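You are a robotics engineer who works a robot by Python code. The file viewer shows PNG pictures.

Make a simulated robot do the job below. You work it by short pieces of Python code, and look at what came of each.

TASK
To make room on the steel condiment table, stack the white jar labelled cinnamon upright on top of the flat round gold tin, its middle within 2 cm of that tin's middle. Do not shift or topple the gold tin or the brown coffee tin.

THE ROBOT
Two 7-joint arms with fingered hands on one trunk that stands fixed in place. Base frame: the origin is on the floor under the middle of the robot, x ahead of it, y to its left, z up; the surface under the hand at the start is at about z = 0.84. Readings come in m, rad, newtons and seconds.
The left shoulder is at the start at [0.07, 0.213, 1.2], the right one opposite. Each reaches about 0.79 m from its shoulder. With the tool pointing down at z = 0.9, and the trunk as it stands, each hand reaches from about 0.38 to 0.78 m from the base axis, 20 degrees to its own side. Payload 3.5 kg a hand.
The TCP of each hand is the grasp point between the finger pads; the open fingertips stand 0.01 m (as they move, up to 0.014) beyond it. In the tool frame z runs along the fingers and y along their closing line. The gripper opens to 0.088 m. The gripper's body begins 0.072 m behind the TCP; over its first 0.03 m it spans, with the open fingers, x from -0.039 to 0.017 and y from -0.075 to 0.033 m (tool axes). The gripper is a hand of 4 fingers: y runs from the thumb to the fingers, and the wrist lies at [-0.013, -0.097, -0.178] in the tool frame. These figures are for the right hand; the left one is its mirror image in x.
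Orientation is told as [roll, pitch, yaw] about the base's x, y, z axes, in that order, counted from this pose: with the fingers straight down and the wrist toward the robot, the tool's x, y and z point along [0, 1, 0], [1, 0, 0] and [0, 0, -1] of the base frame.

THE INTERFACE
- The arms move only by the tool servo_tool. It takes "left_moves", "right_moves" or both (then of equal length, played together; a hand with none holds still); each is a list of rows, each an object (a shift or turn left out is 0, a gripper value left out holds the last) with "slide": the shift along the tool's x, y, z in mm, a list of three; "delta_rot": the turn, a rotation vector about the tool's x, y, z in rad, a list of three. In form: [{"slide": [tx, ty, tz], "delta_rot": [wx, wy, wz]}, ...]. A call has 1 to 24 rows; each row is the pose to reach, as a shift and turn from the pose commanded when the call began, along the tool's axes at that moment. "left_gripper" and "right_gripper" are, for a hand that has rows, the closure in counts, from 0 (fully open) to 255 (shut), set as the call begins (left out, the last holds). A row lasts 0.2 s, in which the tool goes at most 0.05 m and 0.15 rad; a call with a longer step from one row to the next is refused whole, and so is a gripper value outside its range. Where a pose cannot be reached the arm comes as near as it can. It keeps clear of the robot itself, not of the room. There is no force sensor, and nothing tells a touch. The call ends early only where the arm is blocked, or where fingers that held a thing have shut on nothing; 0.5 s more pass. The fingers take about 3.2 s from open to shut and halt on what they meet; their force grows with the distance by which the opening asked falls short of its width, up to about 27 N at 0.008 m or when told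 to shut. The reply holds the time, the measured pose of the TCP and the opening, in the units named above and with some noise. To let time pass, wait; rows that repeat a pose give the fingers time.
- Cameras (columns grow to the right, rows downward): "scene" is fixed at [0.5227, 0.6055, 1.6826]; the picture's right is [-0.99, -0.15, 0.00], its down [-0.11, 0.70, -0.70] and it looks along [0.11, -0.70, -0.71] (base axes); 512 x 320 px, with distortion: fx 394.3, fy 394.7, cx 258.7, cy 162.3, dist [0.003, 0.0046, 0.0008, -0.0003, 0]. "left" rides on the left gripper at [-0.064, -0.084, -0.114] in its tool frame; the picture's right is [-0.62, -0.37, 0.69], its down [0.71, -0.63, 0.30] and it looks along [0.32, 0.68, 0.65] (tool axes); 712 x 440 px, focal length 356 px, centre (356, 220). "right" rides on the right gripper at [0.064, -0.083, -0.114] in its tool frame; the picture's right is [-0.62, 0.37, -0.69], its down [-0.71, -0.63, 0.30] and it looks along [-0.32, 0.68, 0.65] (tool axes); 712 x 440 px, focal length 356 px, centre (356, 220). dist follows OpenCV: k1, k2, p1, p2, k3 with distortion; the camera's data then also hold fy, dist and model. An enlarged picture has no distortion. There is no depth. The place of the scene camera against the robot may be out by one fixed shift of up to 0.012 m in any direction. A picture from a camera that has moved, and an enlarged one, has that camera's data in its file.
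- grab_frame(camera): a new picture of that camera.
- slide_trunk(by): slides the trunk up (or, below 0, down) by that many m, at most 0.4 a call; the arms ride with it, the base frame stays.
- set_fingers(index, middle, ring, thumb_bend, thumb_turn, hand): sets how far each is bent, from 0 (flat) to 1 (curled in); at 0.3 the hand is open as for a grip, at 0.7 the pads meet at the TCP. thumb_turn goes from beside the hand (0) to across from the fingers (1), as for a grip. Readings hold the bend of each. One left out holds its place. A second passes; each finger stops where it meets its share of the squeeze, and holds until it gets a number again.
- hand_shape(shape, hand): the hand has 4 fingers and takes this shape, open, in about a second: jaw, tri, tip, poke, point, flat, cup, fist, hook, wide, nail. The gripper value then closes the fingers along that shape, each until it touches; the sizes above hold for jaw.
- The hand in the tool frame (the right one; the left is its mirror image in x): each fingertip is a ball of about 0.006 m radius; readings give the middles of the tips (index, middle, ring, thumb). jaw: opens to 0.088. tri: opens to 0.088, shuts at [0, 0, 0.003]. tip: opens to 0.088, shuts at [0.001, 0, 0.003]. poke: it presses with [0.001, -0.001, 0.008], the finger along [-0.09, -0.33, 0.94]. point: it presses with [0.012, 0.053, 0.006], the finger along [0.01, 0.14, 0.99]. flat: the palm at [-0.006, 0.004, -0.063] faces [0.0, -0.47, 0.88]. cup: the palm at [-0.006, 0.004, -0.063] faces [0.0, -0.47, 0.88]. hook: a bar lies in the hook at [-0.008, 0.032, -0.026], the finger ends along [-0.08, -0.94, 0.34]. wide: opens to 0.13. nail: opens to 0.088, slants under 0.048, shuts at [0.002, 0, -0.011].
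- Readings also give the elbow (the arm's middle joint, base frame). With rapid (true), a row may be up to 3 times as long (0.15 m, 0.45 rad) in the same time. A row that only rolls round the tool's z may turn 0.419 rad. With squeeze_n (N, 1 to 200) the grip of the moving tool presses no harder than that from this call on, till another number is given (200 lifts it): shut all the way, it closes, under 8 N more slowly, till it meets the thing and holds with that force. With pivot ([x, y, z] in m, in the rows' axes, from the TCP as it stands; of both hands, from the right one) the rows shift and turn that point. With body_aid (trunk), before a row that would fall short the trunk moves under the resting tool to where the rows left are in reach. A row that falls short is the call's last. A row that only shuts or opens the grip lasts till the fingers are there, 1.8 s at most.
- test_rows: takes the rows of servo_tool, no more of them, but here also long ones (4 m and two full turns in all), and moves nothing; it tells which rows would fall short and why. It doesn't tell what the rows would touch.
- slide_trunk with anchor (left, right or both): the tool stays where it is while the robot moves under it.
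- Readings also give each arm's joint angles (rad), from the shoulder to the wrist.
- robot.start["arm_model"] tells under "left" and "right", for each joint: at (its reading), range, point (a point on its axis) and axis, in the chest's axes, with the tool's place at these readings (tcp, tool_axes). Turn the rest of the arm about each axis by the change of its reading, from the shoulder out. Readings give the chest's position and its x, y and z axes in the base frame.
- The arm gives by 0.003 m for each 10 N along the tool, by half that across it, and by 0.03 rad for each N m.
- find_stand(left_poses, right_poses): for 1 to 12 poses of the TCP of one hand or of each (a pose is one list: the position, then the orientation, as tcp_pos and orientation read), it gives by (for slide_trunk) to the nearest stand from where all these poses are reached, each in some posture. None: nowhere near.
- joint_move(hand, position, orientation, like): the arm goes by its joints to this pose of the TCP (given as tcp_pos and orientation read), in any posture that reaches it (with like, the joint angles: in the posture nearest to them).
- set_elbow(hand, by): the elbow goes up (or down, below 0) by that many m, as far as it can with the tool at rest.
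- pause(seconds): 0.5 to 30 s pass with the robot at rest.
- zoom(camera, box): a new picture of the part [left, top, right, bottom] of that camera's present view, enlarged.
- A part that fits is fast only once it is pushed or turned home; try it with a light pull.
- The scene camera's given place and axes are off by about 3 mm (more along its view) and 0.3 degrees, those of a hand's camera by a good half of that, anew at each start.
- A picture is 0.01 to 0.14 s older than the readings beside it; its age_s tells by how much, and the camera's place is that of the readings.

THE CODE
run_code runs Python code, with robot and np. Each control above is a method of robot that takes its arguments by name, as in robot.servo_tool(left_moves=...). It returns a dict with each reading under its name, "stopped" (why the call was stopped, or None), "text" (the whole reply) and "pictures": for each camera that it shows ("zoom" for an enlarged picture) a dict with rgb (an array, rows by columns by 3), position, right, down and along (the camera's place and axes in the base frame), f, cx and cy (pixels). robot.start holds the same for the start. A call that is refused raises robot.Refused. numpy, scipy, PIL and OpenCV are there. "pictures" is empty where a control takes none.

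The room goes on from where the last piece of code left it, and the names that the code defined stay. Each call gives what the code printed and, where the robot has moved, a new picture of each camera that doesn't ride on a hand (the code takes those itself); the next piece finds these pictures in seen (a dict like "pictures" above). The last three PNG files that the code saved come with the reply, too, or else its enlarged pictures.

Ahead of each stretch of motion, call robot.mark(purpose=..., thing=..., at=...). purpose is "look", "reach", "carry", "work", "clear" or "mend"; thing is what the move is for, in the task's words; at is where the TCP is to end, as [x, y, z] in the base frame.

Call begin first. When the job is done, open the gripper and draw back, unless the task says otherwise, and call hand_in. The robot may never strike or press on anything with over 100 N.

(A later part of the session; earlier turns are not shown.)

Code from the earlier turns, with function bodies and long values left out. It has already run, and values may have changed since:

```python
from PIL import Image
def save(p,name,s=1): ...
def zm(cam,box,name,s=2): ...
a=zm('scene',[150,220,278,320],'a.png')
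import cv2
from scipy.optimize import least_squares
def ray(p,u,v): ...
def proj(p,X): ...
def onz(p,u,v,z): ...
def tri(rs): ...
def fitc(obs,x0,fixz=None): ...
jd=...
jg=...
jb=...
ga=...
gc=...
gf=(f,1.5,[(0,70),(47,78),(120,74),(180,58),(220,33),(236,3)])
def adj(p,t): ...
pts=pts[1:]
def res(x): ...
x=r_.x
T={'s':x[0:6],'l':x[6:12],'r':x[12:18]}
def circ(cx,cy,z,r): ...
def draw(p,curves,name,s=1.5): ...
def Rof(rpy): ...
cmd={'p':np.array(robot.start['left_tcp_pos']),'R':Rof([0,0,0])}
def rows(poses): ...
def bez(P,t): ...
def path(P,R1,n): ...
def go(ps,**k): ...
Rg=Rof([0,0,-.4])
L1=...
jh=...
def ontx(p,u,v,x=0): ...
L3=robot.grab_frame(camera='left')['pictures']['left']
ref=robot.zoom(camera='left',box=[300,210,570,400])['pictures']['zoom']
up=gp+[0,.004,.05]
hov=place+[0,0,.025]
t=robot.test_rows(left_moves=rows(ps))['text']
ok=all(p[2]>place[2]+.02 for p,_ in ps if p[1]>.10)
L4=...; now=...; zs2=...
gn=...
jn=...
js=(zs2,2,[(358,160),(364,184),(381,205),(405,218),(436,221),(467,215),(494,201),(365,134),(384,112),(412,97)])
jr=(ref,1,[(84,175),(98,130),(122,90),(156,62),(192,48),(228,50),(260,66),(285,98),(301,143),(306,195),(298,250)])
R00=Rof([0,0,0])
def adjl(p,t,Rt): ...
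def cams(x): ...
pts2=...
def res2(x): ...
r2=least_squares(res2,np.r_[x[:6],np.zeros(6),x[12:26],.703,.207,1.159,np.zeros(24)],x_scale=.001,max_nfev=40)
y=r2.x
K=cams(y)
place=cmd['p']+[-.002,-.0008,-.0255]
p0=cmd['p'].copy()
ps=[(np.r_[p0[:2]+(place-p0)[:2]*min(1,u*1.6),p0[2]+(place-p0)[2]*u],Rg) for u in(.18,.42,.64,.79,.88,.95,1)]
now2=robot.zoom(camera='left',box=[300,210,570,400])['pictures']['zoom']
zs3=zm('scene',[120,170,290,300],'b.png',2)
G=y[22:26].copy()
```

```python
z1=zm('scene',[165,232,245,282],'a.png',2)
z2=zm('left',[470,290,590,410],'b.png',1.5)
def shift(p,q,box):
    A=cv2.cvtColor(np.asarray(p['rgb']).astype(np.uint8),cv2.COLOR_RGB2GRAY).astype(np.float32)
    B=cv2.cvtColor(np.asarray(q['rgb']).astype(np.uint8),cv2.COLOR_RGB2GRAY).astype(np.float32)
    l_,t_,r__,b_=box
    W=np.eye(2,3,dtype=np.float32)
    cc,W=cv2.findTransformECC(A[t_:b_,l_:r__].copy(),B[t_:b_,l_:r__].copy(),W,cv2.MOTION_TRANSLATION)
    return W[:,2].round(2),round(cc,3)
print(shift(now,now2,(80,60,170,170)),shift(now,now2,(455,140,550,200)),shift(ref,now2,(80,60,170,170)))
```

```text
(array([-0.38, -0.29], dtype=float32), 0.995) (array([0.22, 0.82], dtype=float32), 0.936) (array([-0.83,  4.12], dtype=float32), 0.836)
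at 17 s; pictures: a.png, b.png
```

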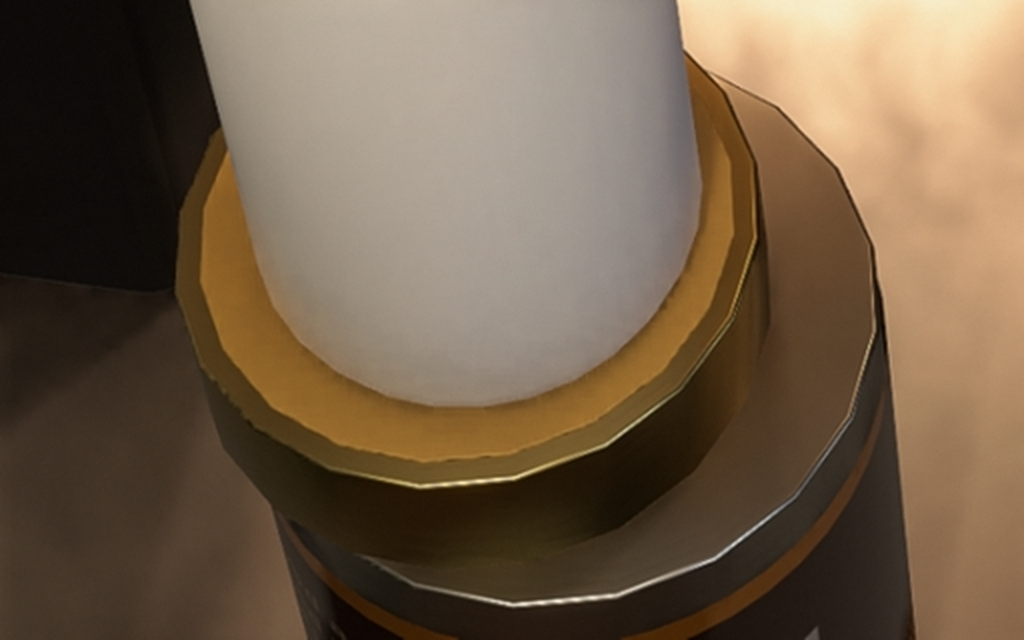

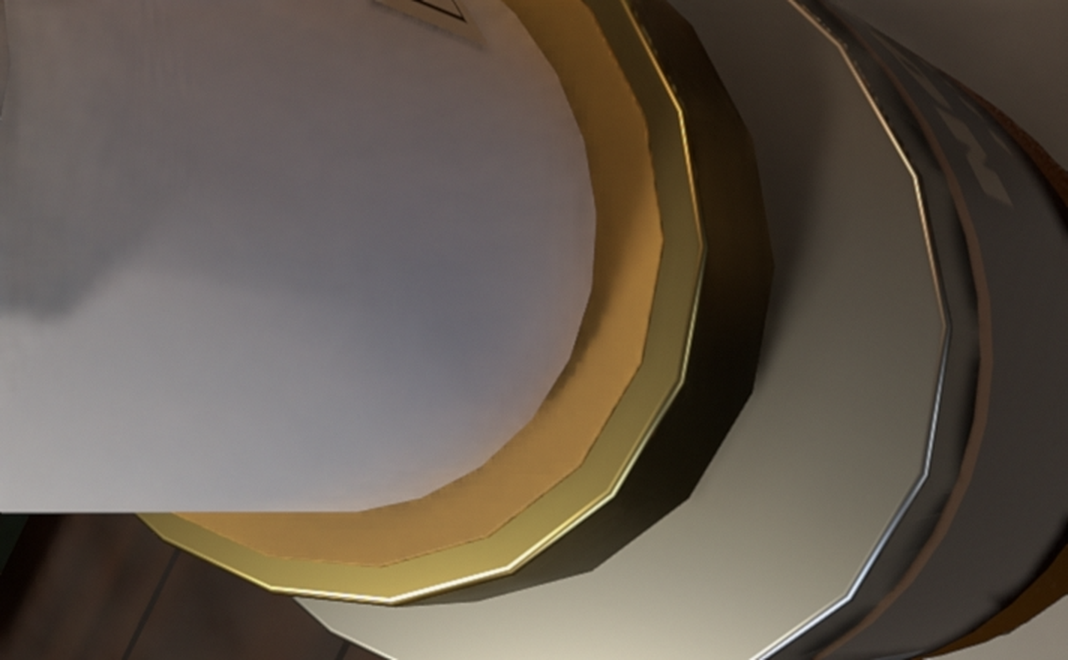

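```python
place=cmd['p']+[0,0,-.0015]
robot.mark(purpose='carry',thing='white jar labelled cinnamon',at=place.tolist())
r=go([(place,Rg)])
now3=robot.zoom(camera='left',box=[300,210,570,400])['pictures']['zoom']
print(shift(now2,now3,(80,60,170,170)))
away=place+[-.13,.03,.13]
robot.mark(purpose='clear',thing='white jar labelled cinnamon',at=away.tolist())
r=go([(place,Rg)],left_gripper=0)
now4=robot.zoom(camera='left',box=[300,210,570,400])['pictures']['zoom']
Image.fromarray(np.vstack([now3['rgb'],now4['rgb']]).astype(np.uint8)).save('c.png')
zs4=zm('scene',[120,170,290,300],'b.png',2)
```

```text
time: 17.4
left_tcp_pos: [0.6997, 0.2007, 1.1279]
left_orientation: [0.001, -0.001, -0.4]
left_opening: 0.0468
left_shape: jaw
left_bend: [0.47, 0.45, 0.5, 0.52, 1.0]
left_fingertips: [[-0.0056, 0.0313, 0.0027], [0.0085, 0.0327, 0.0033], [0.0232, 0.0291, -0.0003], [0.0007, -0.0311, 0.0035]]
left_joint angles: [2.171, 0.042, -0.281, 0.817, -0.665, -0.637, 0.066]
left_elbow: [0.3295, 0.2324, 1.3446]
right_tcp_pos: [0.5308, -0.131, 1.2874]
right_orientation: [0.0, 0.002, -0.001]
right_opening: 0.0879
right_shape: jaw
right_bend: [0.3, 0.3, 0.3, 0.3, 0.97]
right_fingertips: [[0.0054, 0.0487, 0.0016], [-0.0092, 0.0503, 0.0029], [-0.0228, 0.0499, 0.0], [-0.0001, -0.0495, 0.0013]]
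right_joint angles: [2.765, 0.272, 0.84, 1.477, 1.051, -0.571, -0.408]
right_elbow: [0.1959, -0.2714, 1.4645]
left joints allow a turn about the tool's z of: [0.349, -1.396]
trunk travel left (down, up): [-0.763, 0.077]
chest position: [0.0058, -0.0001, 1.2005]
chest axes: [[1.0, -0.0001, -0.0037], [0.0001, 1.0, -0.0001], [0.0037, 0.0001, 1.0]]
(array([-0.99, -0.7 ], dtype=float32), 0.998)
time: 20.1
left_tcp_pos: [0.6985, 0.2014, 1.1249]
left_orientation: [0.001, 0.001, -0.4]
left_opening: 0.0815
left_shape: jaw
left_bend: [0.31, 0.3, 0.3, 0.35, 0.97]
left_fingertips: [[-0.0051, 0.0481, 0.0026], [0.0104, 0.0494, 0.0041], [0.0231, 0.0495, -0.0002], [0.0007, -0.05, 0.001]]
left_joint angles: [2.162, 0.045, -0.281, 0.812, -0.663, -0.637, 0.065]
left_elbow: [0.3303, 0.2323, 1.3414]
right_tcp_pos: [0.5307, -0.1308, 1.2875]
right_orientation: [0.0, 0.0, -0.001]
right_opening: 0.0879
right_shape: jaw
right_bend: [0.3, 0.3, 0.3, 0.3, 0.97]
right_fingertips: [[0.0054, 0.0487, 0.0016], [-0.0092, 0.0503, 0.0029], [-0.0228, 0.0499, 0.0], [-0.0001, -0.0495, 0.0013]]
right_joint angles: [2.763, 0.272, 0.84, 1.477, 1.051, -0.571, -0.41]
right_elbow: [0.1959, -0.2714, 1.4645]
left joints allow a turn about the tool's z of: [0.349, -1.396]
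trunk travel left (down, up): [-0.763, 0.077]
chest position: [0.0036, 0.0007, 1.2014]
chest axes: [[1.0, 0.0, -0.0036], [0.0, 1.0, -0.0002], [0.0036, 0.0002, 1.0]]
at 21 s; pictures: scene, c.png, b.png
```

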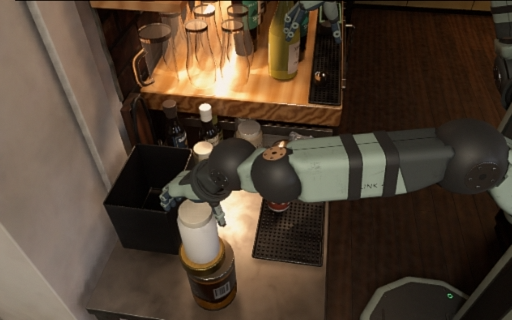

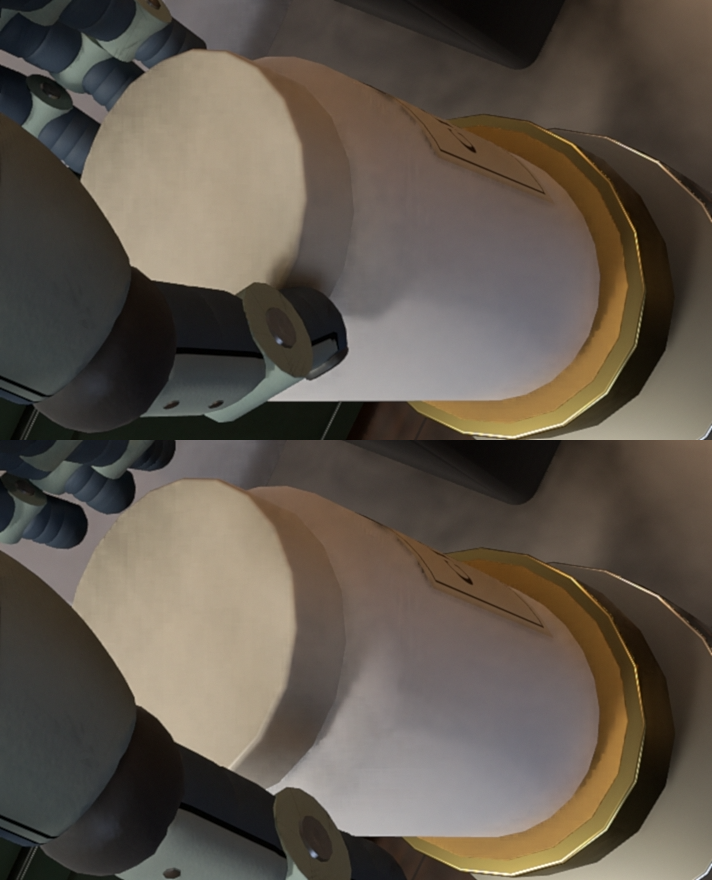

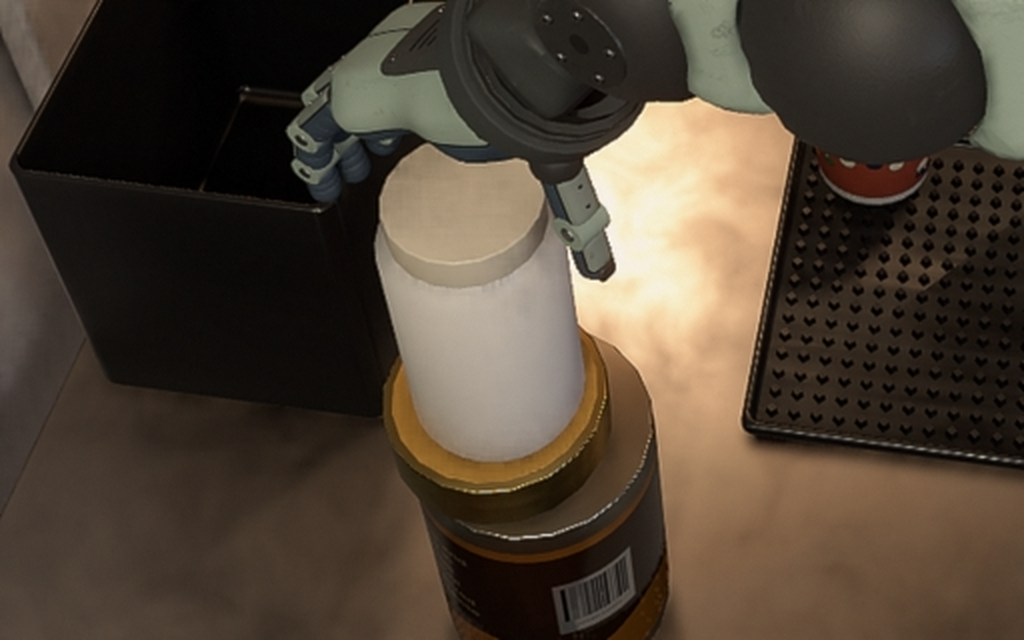

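```python
ps=path([place+[0,0,.07],place+[0,0,.11],away],Rg,10)
print(np.array([p for p,_ in ps]).round(3))
t=robot.test_rows(left_moves=rows(ps))['text'];print(t)
if t.startswith('every'):
    r=go(ps)
    a2=robot.zoom(camera='scene',box=[150,220,278,320])['pictures']['zoom']
    Image.fromarray(np.vstack([a['rgb'],a2['rgb']]).astype(np.uint8)).resize((768,960)).save('c.png')
    zs5=zm('scene',[120,180,290,315],'b.png',2)
    draw(K['s'](zs5),[circ(*G),circ(G[0],G[1],G[2]+.126,.029)],'b.png',2)
    L5=robot.grab_frame(camera='left')['pictures']['left']
    draw(K['4'](L5),[circ(*G),circ(G[0],G[1],G[2]+.126,.029)],'a.png')
    print('tins shift px',shift(a,a2,(170,150,280,260)))
```

```text
[[0.701 0.203 1.134]
 [0.701 0.203 1.152]
 [0.699 0.203 1.175]
 [0.69  0.205 1.201]
 [0.67  0.21  1.223]
 [0.645 0.216 1.237]
 [0.619 0.222 1.245]
 [0.597 0.227 1.25 ]
 [0.58  0.231 1.254]
 [0.571 0.233 1.255]]
every row is in reach
left fingertips at the last pose, as now bent (base frame): [[0.611, 0.21, 1.253], [0.618, 0.223, 1.252], [0.624, 0.235, 1.256], [0.523, 0.252, 1.255]]
time: 26.2
left_tcp_pos: [0.5679, 0.2329, 1.2558]
left_orientation: [0.001, 0.001, -0.4]
left_opening: 0.0815
left_shape: jaw
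left_bend: [0.31, 0.3, 0.3, 0.35, 0.97]
left_fingertips: [[-0.0051, 0.0481, 0.0026], [0.0104, 0.0494, 0.0041], [0.0231, 0.0495, -0.0002], [0.0007, -0.05, 0.001]]
left_joint angles: [2.731, -0.023, -0.452, 1.372, -0.836, -0.668, 0.012]
left_elbow: [0.2114, 0.2173, 1.4601]
right_tcp_pos: [0.5308, -0.1308, 1.2874]
right_orientation: [0.0, 0.002, -0.001]
right_opening: 0.0879
right_shape: jaw
right_bend: [0.3, 0.3, 0.3, 0.3, 0.97]
right_fingertips: [[0.0054, 0.0487, 0.0016], [-0.0092, 0.0503, 0.0029], [-0.0228, 0.0499, 0.0], [-0.0001, -0.0495, 0.0013]]
right_joint angles: [2.761, 0.271, 0.838, 1.473, 1.049, -0.572, -0.41]
right_elbow: [0.1975, -0.2709, 1.4655]
left joints allow a turn about the tool's z of: [0.873, -0.698]
trunk travel left (down, up): [-0.763, 0.077]
chest position: [0.004, 0.0003, 1.2008]
chest axes: [[1.0, 0.0, -0.0028], [0.0, 1.0, -0.0002], [0.0028, 0.0002, 1.0]]
tins shift px (array([-0.1 , -0.08], dtype=float32), 0.983)
at 28 s; pictures: scene, c.png, b.png, a.png
```

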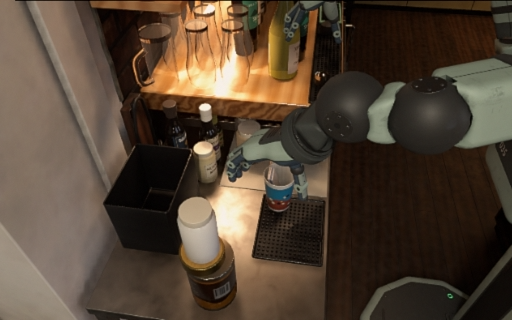

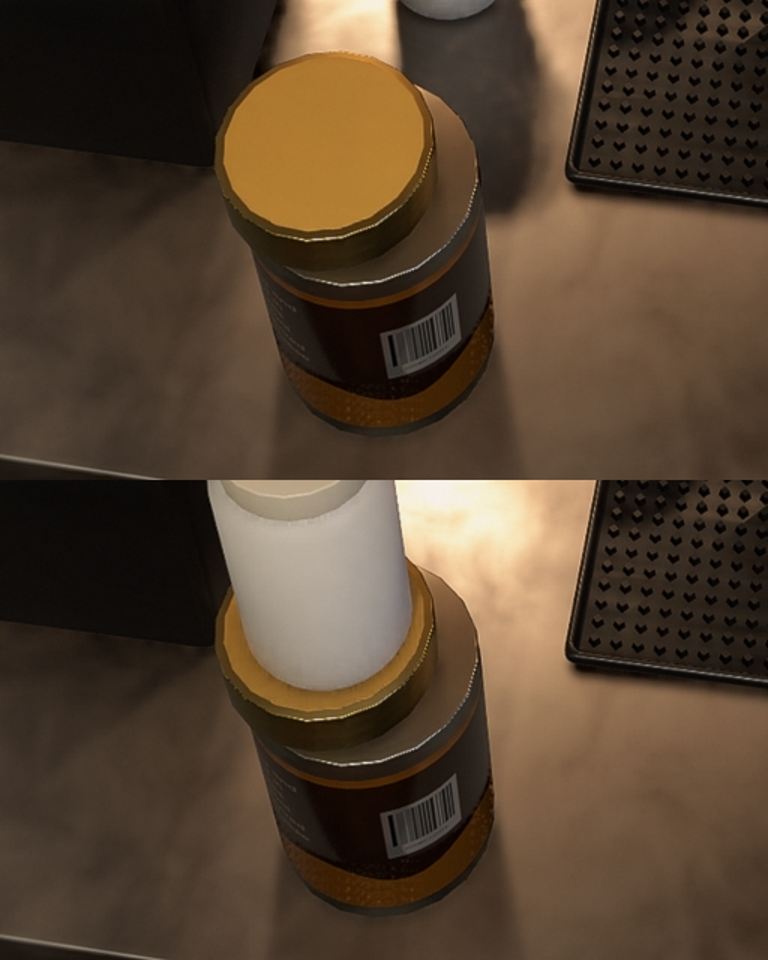

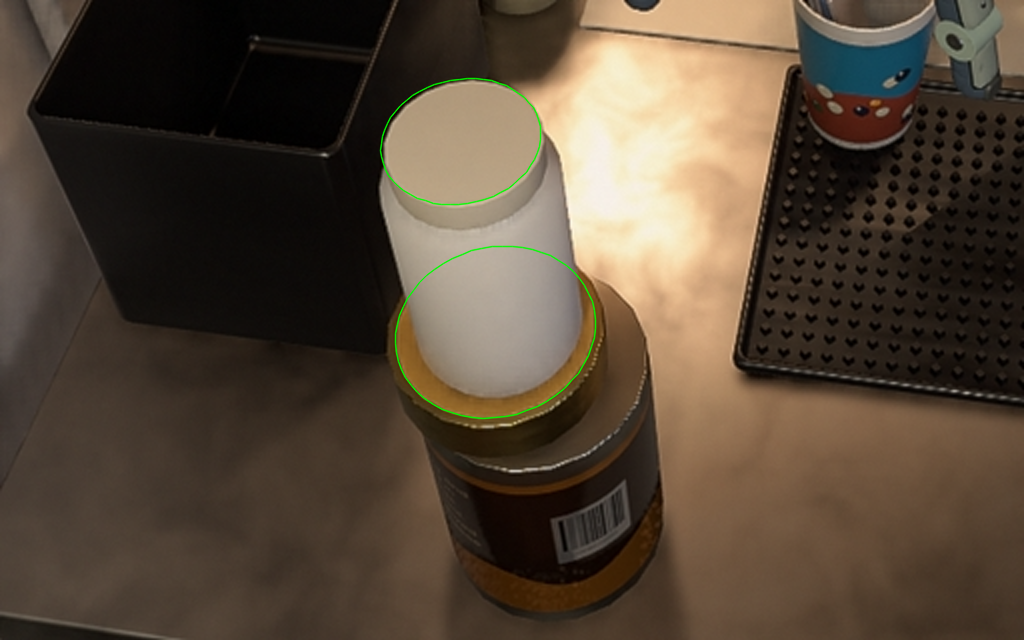

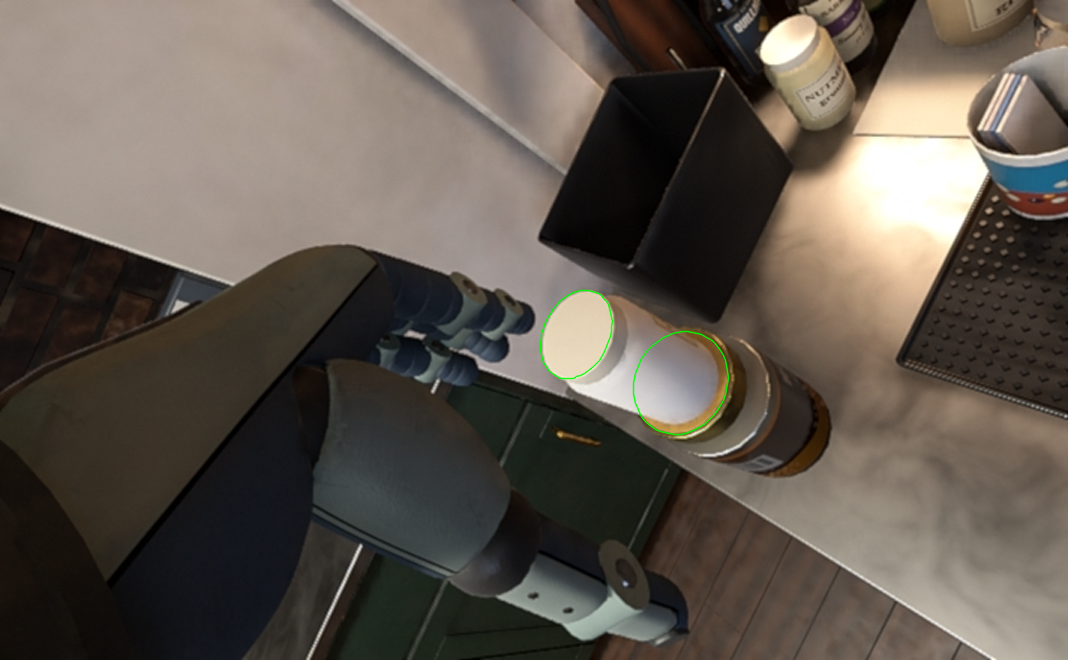

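Request:
hand_in()

```text
Handed in.
```

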